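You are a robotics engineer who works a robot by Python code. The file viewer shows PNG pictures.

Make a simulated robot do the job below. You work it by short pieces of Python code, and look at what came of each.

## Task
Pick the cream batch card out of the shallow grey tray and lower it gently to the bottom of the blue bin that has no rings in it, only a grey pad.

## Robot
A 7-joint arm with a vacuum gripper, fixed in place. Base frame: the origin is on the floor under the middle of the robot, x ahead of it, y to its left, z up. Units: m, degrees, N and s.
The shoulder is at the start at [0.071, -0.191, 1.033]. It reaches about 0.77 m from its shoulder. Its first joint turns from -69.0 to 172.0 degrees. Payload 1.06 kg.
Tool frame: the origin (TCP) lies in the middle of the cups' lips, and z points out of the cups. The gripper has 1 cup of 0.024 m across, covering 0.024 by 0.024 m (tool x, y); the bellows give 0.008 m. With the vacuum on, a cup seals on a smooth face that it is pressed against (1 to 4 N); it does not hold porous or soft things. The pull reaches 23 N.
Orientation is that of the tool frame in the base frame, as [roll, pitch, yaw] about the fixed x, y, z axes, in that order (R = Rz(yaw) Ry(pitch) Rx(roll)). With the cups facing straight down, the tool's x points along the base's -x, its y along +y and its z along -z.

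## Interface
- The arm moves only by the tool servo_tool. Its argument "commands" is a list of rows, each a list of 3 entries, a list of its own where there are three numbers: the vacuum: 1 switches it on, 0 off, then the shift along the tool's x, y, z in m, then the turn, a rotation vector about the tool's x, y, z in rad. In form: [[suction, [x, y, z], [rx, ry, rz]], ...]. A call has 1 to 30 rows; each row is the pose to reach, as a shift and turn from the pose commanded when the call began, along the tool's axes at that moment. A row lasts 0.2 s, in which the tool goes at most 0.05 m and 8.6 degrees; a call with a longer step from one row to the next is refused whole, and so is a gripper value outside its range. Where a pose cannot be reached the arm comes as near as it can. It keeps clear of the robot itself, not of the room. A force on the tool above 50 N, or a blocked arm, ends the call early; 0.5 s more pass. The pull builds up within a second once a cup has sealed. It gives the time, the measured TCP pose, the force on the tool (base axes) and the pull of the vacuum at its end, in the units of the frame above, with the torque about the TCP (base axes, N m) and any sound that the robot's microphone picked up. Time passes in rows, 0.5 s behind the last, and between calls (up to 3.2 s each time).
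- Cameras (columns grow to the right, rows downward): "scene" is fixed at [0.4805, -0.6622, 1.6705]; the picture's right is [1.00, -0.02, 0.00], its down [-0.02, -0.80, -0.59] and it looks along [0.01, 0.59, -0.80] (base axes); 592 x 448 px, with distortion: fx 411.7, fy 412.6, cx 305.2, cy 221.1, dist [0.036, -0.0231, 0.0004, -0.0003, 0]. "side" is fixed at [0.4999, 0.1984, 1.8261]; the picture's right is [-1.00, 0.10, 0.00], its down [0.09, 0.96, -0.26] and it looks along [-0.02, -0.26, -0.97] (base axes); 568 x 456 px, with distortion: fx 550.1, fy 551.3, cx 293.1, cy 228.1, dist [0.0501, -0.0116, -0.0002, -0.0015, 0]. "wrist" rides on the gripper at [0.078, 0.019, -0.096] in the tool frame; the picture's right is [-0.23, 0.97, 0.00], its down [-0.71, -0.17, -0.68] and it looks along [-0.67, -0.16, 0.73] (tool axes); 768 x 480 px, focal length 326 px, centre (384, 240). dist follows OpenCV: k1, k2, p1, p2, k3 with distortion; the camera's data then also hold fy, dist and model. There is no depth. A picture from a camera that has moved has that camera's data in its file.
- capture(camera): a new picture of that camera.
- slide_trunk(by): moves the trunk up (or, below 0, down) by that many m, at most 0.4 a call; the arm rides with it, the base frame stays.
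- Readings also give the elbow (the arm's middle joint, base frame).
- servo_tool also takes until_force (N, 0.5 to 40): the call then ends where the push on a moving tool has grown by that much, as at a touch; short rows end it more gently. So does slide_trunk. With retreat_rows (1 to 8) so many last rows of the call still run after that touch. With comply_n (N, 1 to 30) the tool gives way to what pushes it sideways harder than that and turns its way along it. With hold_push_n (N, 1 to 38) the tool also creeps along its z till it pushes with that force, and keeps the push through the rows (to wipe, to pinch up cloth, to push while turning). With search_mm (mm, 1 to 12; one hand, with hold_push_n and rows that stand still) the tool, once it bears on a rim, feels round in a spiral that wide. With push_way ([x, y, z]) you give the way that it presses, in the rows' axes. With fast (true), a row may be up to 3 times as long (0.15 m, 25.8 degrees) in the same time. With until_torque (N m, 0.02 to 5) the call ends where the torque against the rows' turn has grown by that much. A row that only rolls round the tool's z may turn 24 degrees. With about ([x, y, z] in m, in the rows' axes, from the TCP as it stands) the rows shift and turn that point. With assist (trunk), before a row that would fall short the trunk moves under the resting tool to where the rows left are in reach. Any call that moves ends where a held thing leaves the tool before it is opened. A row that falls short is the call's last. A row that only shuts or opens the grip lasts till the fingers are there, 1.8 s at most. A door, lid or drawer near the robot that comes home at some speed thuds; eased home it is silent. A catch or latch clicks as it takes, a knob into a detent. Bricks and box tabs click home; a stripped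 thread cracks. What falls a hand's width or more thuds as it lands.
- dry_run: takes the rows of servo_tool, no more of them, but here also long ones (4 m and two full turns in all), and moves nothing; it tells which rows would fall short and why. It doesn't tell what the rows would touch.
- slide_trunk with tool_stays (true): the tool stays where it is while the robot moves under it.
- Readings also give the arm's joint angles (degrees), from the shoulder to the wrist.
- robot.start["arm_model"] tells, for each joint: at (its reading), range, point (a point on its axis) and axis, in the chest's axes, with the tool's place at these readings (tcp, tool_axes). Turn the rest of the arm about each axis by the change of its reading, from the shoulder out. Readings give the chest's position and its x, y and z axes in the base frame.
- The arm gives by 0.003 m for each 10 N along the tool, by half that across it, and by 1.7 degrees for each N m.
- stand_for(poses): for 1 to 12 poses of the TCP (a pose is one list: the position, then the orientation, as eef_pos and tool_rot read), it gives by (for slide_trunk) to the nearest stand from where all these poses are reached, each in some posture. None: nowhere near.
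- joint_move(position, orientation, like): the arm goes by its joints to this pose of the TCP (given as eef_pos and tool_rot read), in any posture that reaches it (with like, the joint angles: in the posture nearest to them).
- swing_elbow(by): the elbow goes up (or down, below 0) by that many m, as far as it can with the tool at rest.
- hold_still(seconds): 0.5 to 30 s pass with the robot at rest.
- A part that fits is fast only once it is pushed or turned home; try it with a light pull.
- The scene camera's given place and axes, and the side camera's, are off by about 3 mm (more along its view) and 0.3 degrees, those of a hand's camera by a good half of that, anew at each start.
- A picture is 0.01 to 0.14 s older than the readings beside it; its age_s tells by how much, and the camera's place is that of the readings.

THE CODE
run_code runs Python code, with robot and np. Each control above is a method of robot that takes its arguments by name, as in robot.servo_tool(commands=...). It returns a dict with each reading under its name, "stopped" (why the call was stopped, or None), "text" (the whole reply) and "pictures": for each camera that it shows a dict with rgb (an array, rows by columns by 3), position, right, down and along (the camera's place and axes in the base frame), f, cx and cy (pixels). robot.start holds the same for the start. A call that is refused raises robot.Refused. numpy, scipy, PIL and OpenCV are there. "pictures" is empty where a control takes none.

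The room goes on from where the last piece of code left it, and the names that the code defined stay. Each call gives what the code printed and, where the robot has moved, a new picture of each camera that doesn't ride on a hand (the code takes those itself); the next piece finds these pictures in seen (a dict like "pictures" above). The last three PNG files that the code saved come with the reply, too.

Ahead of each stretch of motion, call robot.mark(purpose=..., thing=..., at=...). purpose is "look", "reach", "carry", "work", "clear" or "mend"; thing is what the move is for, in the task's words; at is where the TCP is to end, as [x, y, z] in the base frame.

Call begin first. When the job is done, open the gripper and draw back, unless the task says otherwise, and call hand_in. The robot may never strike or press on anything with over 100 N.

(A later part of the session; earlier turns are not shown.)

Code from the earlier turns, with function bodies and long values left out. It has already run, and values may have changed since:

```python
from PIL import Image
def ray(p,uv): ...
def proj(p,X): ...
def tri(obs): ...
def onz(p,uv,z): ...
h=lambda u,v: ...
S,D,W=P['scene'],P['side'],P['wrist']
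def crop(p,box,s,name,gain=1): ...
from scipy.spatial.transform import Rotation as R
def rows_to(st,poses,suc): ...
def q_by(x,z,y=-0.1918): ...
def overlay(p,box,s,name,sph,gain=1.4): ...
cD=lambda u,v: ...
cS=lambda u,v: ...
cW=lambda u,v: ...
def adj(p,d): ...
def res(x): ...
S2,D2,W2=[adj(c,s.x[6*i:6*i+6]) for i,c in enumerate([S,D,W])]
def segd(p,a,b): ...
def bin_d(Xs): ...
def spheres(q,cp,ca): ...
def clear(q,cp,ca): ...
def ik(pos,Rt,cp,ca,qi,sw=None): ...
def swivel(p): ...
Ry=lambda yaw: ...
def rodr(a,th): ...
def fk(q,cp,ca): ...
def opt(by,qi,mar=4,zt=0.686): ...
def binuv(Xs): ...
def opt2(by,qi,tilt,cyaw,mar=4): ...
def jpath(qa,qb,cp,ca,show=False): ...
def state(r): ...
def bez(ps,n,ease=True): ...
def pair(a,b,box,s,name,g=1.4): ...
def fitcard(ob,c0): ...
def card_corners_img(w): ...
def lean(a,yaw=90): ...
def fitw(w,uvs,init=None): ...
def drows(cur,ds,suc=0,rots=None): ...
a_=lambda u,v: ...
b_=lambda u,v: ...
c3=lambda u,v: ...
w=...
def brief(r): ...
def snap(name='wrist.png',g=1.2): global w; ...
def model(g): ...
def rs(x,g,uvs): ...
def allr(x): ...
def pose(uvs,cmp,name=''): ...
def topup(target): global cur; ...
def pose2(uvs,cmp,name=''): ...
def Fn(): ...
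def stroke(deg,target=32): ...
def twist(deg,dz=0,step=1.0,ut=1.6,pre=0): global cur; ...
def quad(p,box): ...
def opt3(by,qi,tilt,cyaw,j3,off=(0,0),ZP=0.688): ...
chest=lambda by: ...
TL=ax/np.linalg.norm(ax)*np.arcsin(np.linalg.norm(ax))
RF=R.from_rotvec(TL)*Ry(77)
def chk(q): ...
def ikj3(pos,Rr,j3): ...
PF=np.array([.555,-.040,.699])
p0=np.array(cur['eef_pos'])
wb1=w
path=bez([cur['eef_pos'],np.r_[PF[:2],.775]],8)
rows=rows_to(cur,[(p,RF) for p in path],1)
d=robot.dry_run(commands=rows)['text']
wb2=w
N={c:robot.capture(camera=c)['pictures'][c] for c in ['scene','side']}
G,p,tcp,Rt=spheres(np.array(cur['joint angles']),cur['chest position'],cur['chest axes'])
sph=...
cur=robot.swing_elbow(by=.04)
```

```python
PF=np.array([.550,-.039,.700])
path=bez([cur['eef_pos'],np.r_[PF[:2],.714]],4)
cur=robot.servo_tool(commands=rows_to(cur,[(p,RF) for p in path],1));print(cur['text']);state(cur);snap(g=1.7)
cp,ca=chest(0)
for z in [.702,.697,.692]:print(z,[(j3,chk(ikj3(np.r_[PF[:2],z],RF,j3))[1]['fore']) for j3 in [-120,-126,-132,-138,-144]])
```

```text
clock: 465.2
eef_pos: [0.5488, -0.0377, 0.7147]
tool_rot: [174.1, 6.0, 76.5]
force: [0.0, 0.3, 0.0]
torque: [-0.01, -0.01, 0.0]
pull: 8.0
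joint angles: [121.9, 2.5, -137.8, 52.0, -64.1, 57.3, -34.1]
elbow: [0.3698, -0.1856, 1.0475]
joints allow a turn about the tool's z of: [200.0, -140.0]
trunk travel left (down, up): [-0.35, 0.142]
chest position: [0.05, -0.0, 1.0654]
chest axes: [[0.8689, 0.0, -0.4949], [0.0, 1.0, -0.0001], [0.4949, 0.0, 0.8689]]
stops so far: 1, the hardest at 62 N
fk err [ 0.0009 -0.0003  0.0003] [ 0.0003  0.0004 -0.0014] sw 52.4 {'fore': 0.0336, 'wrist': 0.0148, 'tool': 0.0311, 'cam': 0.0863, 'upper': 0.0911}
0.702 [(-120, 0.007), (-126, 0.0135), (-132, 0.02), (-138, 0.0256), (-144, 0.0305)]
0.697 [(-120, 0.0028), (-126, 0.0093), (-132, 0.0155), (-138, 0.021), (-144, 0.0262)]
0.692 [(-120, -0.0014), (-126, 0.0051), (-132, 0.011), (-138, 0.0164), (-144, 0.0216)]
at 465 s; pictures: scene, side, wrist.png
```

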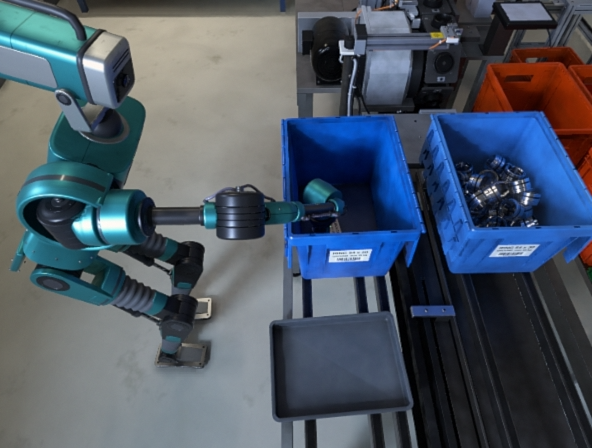

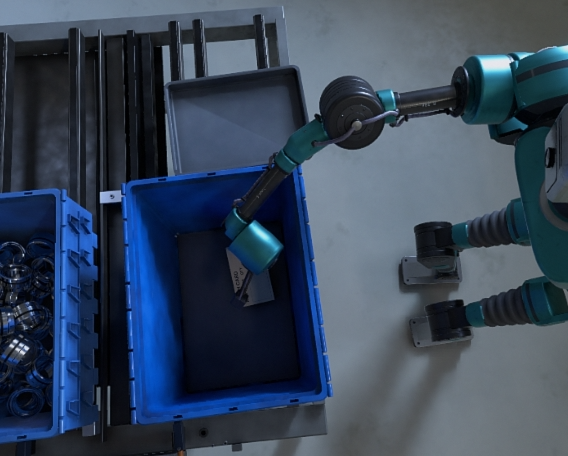

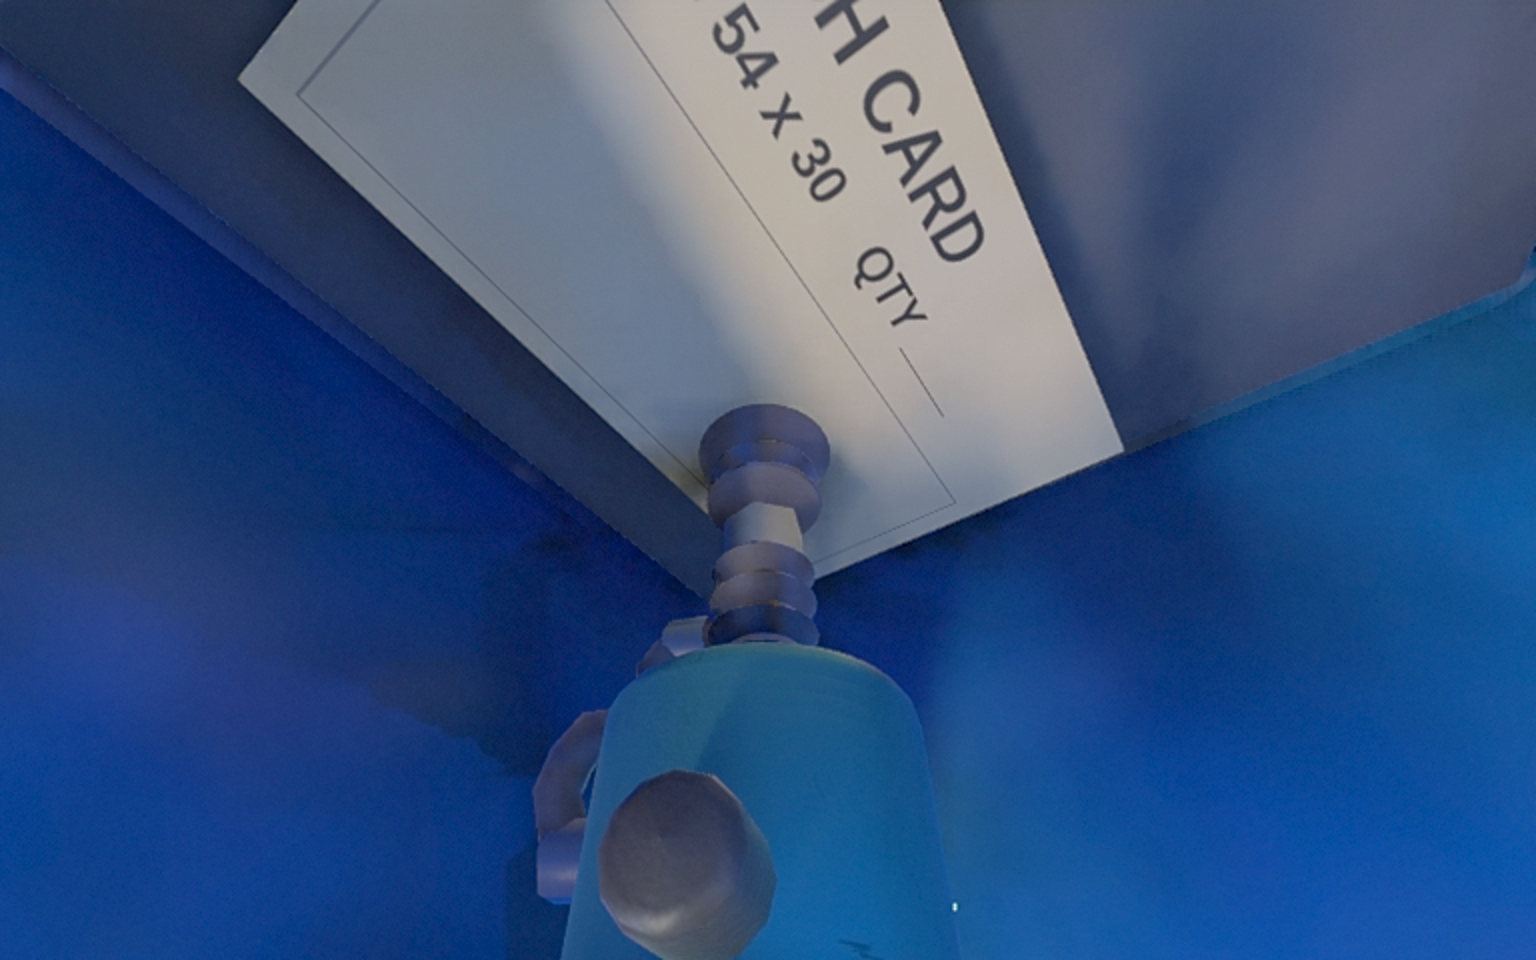

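```python
wb3=w
Xp,e=tri([(wb2,h(1321,180)),(wb1,h(1024,5)),(wb3,h(1515,282)),(D2,cD(272,340))]);print(Xp,e,tri([(wb2,h(1321,180)),(wb3,h(1515,282))]))
p0=np.array(cur['eef_pos']);PF=np.array([.550,-.038,.697])
cur=robot.servo_tool(commands=rows_to(cur,[(p0+(PF-p0)*t,RF) for t in [.45,.8,1]],1));print(cur['text']);state(cur);snap(g=1.7)
```

```text
[ 0.71123835 -0.11245606  0.68727201] [array([-2.7,  0.8]), array([1.7, 1.4]), array([-0.5,  0.8]), array([0.1, 1. ])] (array([ 0.71435493, -0.1151797 ,  0.6848249 ]), [array([-0.5,  0.5]), array([ 0.6, -0.5])])
clock: 466.2
eef_pos: [0.5505, -0.039, 0.697]
tool_rot: [174.1, 5.9, 76.5]
force: [0.5, -0.7, 0.9]
torque: [0.08, 0.0, -0.08]
pull: 7.8
joint angles: [117.6, 3.2, -133.1, 48.8, -69.6, 58.7, -34.2]
elbow: [0.3687, -0.1883, 1.021]
joints allow a turn about the tool's z of: [210.0, -130.0]
trunk travel left (down, up): [-0.35, 0.142]
chest position: [0.05, -0.0, 1.0653]
chest axes: [[0.8689, 0.0, -0.495], [0.0, 1.0, 0.0], [0.495, 0.0, 0.8689]]
stops so far: 1, the hardest at 62 N
fk err [ 0.     -0.0004  0.0006] [0.0001 0.0011 0.0039] sw 57.0 {'fore': 0.0171, 'wrist': 0.0141, 'tool': 0.0303, 'cam': 0.0856, 'upper': 0.0751}
at 466 s; pictures: scene, side, wrist.png
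```

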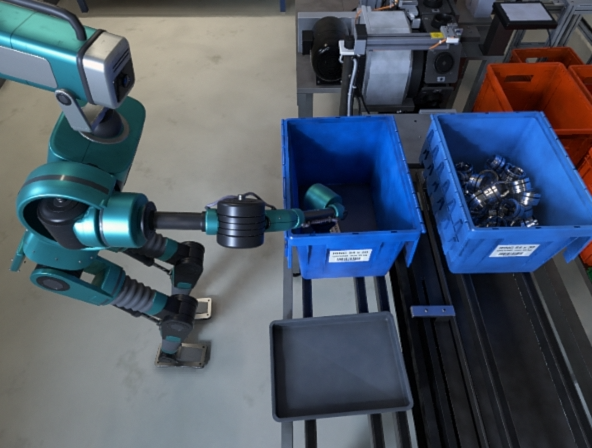

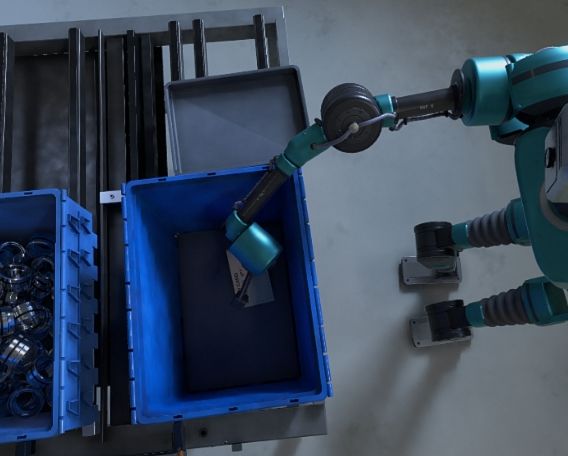

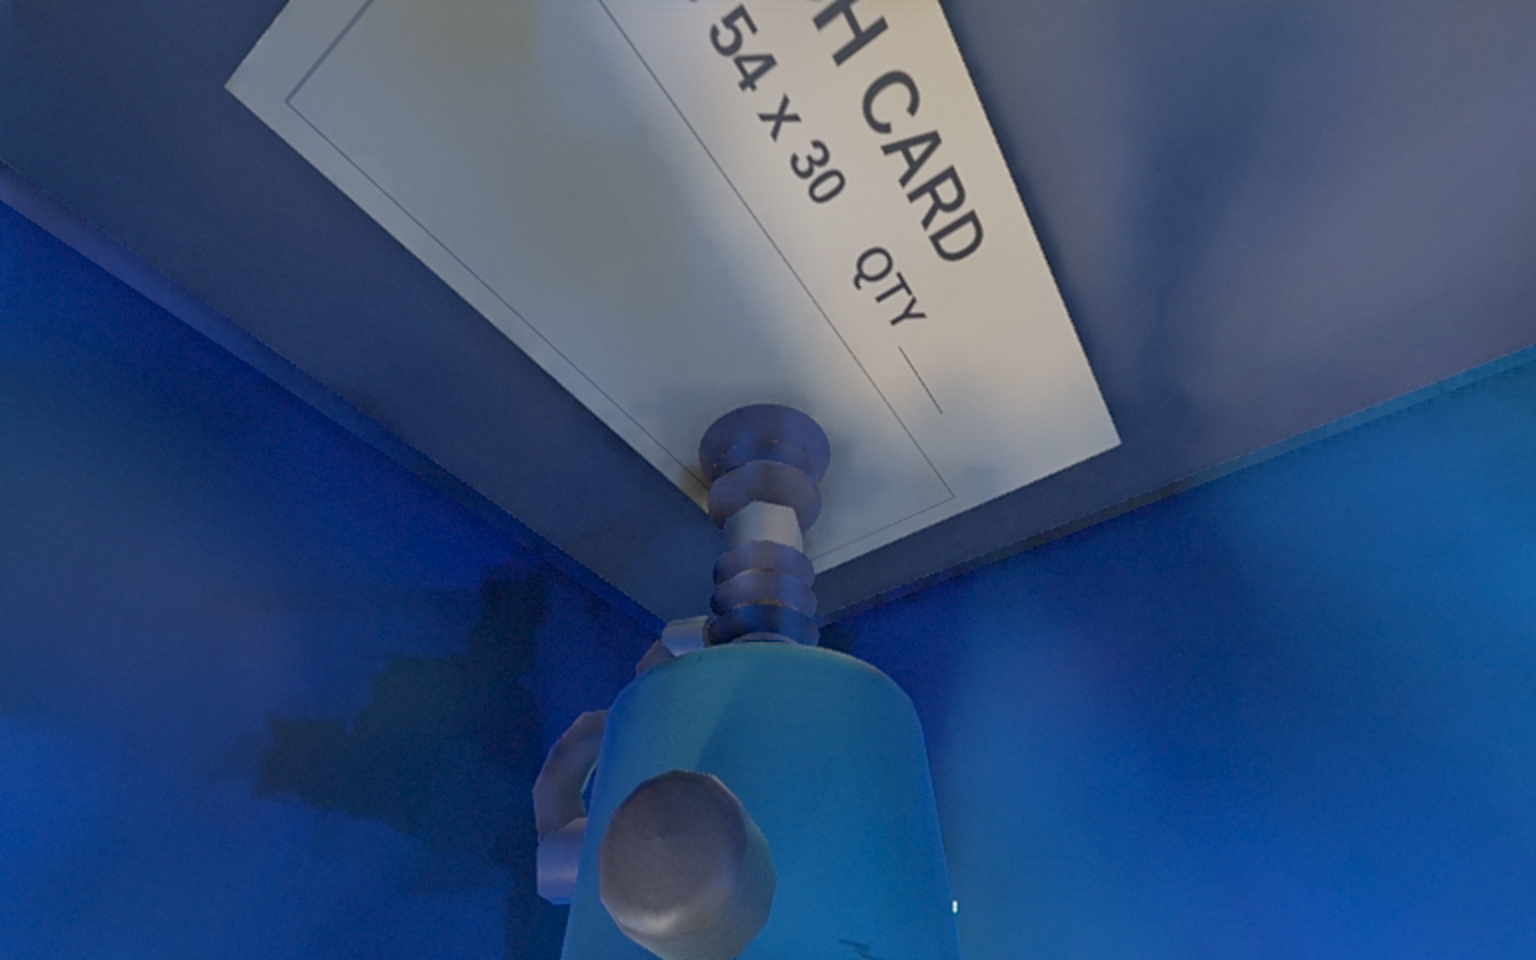

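```python
robot.mark(purpose='clear',thing='cream batch card',at=[.53,-.06,1.03])
cur=robot.servo_tool(commands=[[0,[0,0,0],[0,0,0]]]*2);print(cur['text']);state(cur);snap(g=1.7)
```

```text
clock: 467.2
eef_pos: [0.5504, -0.0391, 0.6968]
tool_rot: [174.1, 6.0, 77.0]
force: [0.4, -0.4, -0.3]
mean force: [0.31, -0.19, 0.14]
torque: [0.03, -0.04, -0.01]
pull: 0.1
joint angles: [117.6, 3.2, -133.1, 48.9, -69.6, 58.6, -34.6]
elbow: [0.3687, -0.1883, 1.021]
joints allow a turn about the tool's z of: [210.0, -130.0]
trunk travel left (down, up): [-0.35, 0.142]
chest position: [0.05, -0.0, 1.0653]
chest axes: [[0.8689, 0.0, -0.495], [0.0, 1.0, 0.0], [0.495, 0.0, 0.8689]]
stops so far: 1, the hardest at 62 N
fk err [-0.0002  0.0002  0.0006] [0.0001 0.0011 0.0039] sw 57.0 {'fore': 0.0169, 'wrist': 0.0137, 'tool': 0.0299, 'cam': 0.0846, 'upper': 0.0751}
at 467 s; pictures: scene, side, wrist.png
```

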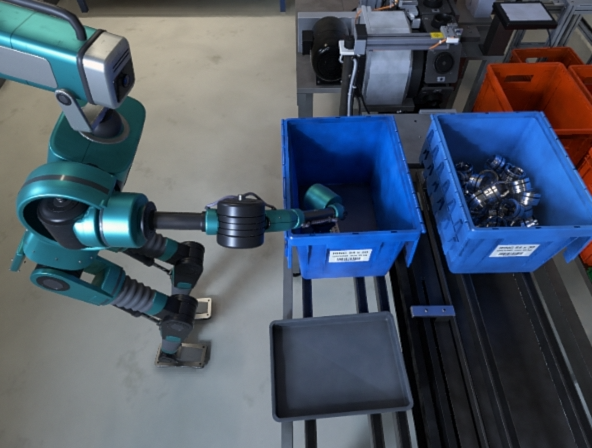

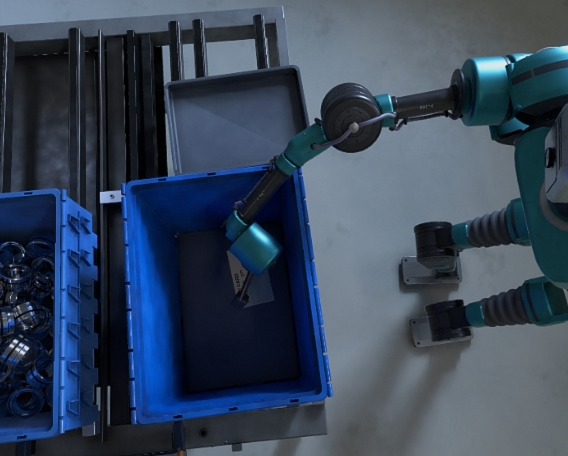

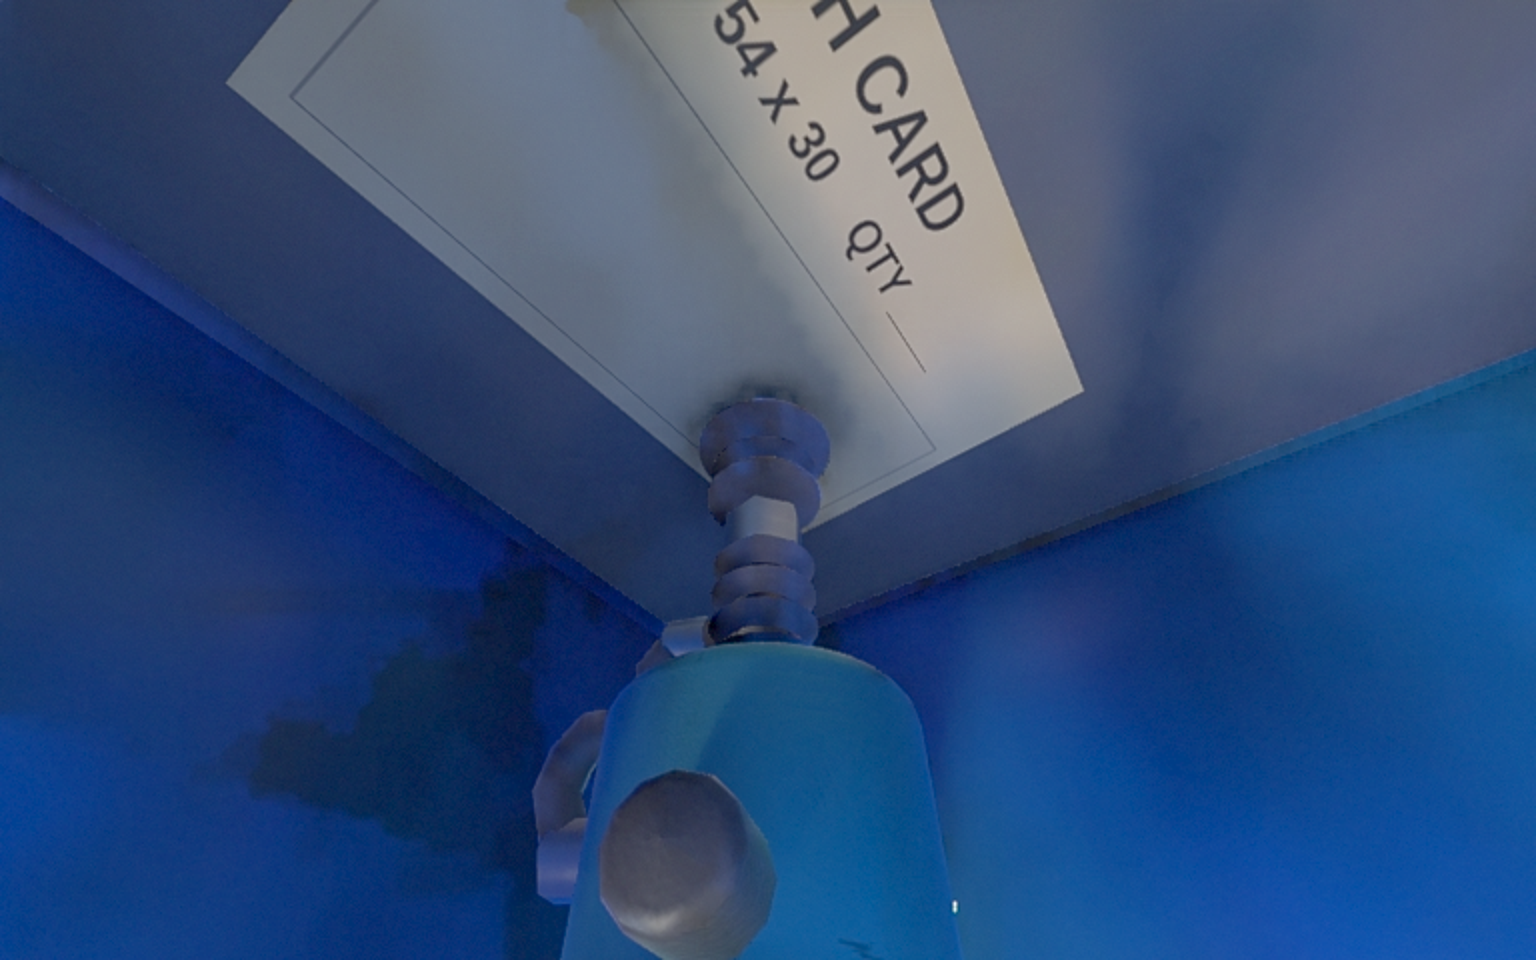

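```python
p0=np.array(cur['eef_pos'])
pl=[p0+[.001,0,.02],p0+[.003,0,.06],p0+[.004,0,.105],p0+[.004,0,.15],p0+[.004,0,.195],p0+[.002,-.002,.24],p0+[-.004,-.014,.282],p0+[-.015,-.045,.312],p0+[-.027,-.085,.328],p0+[-.032,-.108,.333]]
robot.mark(purpose='clear',thing='cream batch card',at=pl[-1].tolist())
rows=rows_to(cur,[(p,R.from_rotvec(TL*min(1,(9-i)/7))*Ry(77)) for i,p in enumerate(pl)],0);d=robot.dry_run(commands=rows)['text'];print(d)
if d.startswith('every'):
    cur=robot.servo_tool(commands=rows);print(cur['text']);state(cur)
N={c:robot.capture(camera=c)['pictures'][c] for c in ['scene','side']}
f=lambda p,box:np.array(Image.fromarray(np.clip(255*(p['rgb']/255.)**(1/1.5),0,255).astype(np.uint8)).crop(box).resize(((box[2]-box[0])*3,(box[3]-box[1])*3),Image.BICUBIC))
Image.fromarray(np.hstack([f(D,(100,50,350,440)),f(N['side'],(100,50,350,440))])).save('a.png')
```

```text
every row is in reach
clock: 469.7
eef_pos: [0.519, -0.1452, 1.0317]
tool_rot: [-180.0, 0.0, 77.0]
force: [-0.2, 1.4, -0.1]
torque: [0.03, -0.03, -0.01]
pull: 0.1
joint angles: [150.1, 31.4, -113.1, 69.1, -63.9, 93.8, -43.7]
elbow: [0.3055, -0.3274, 1.1786]
joints allow a turn about the tool's z of: [220.0, -130.0]
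trunk travel left (down, up): [-0.35, 0.142]
chest position: [0.0495, 0.0, 1.0652]
chest axes: [[0.8694, -0.0001, -0.4941], [0.0, 1.0, -0.0002], [0.4941, 0.0002, 0.8694]]
stops so far: 1, the hardest at 62 N
fk err [ 0.0004 -0.0006 -0.0005] [0.0008 0.0015 0.0048] sw 73.5 {'fore': 0.2666, 'wrist': 0.2503, 'tool': 0.1541, 'cam': 0.2032, 'upper': 0.2755}
at 470 s; pictures: scene, side, a.png
```

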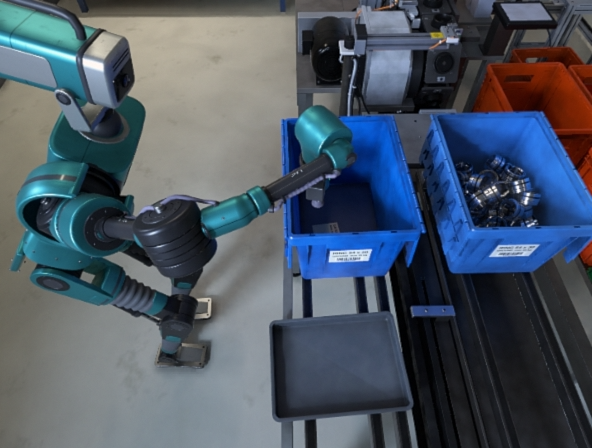

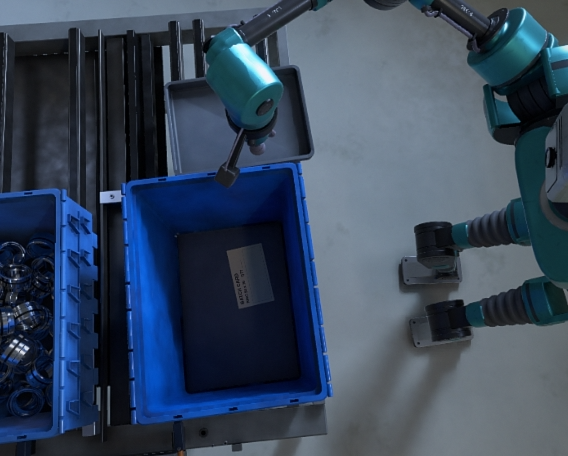

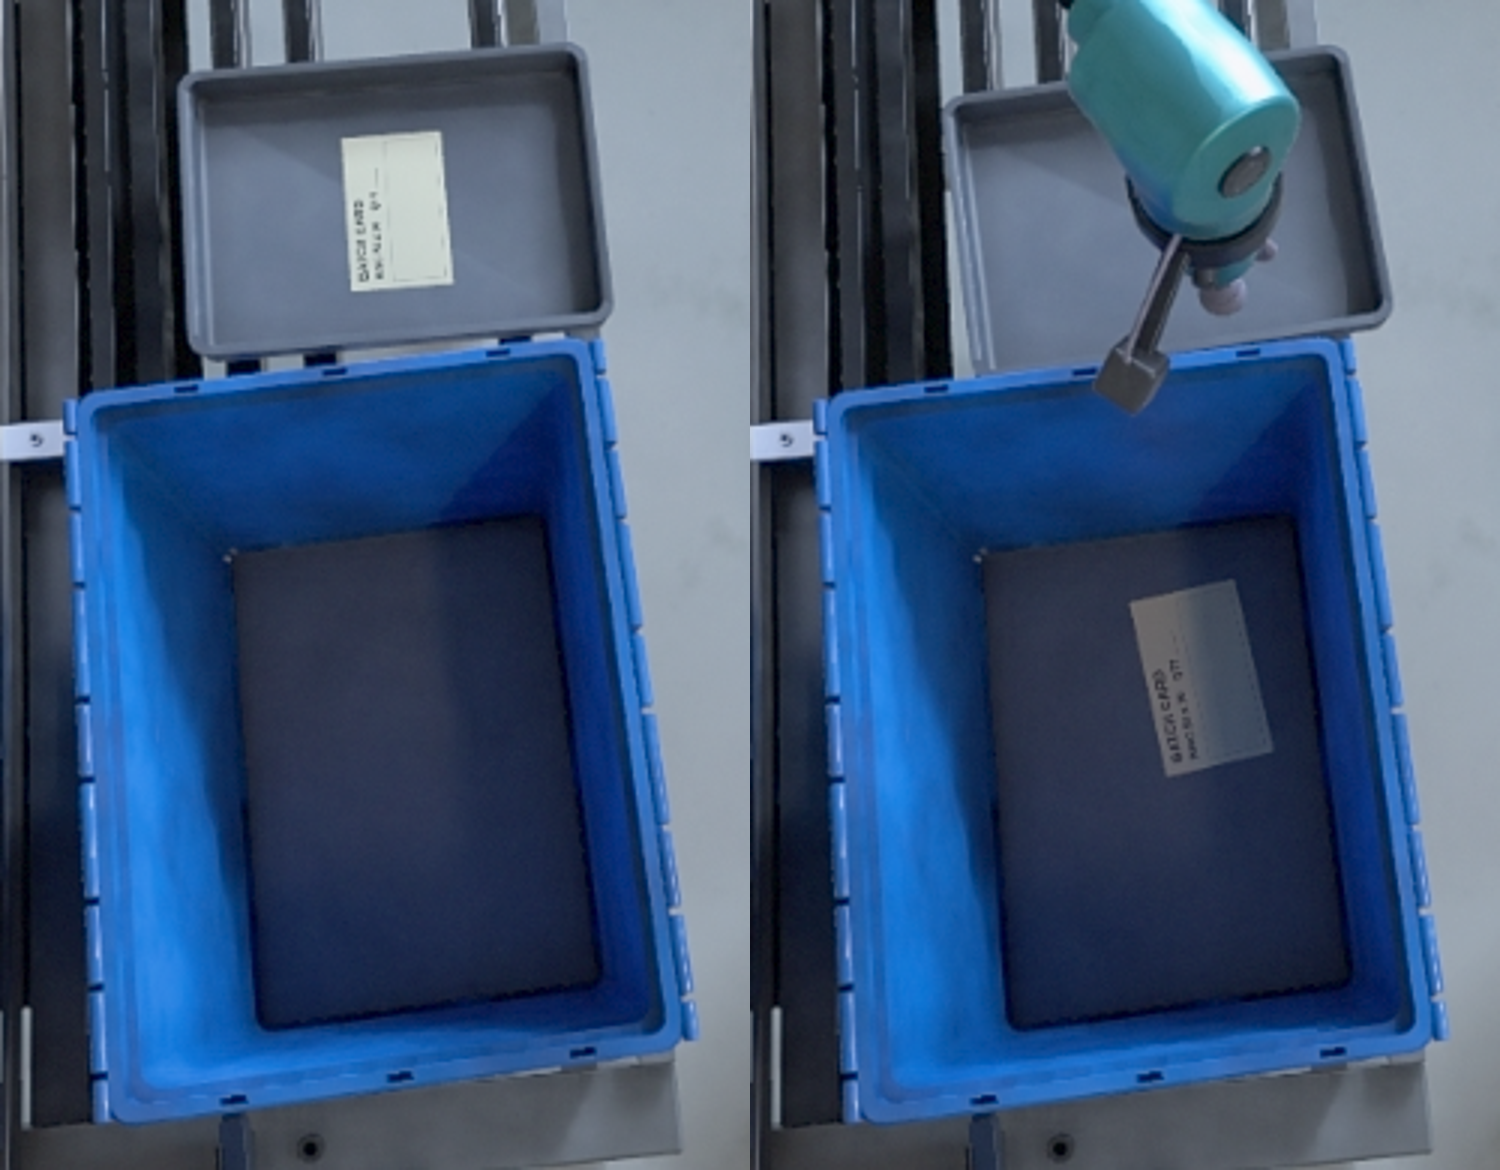

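Request:
hand_in()

```text
Handed in.
```

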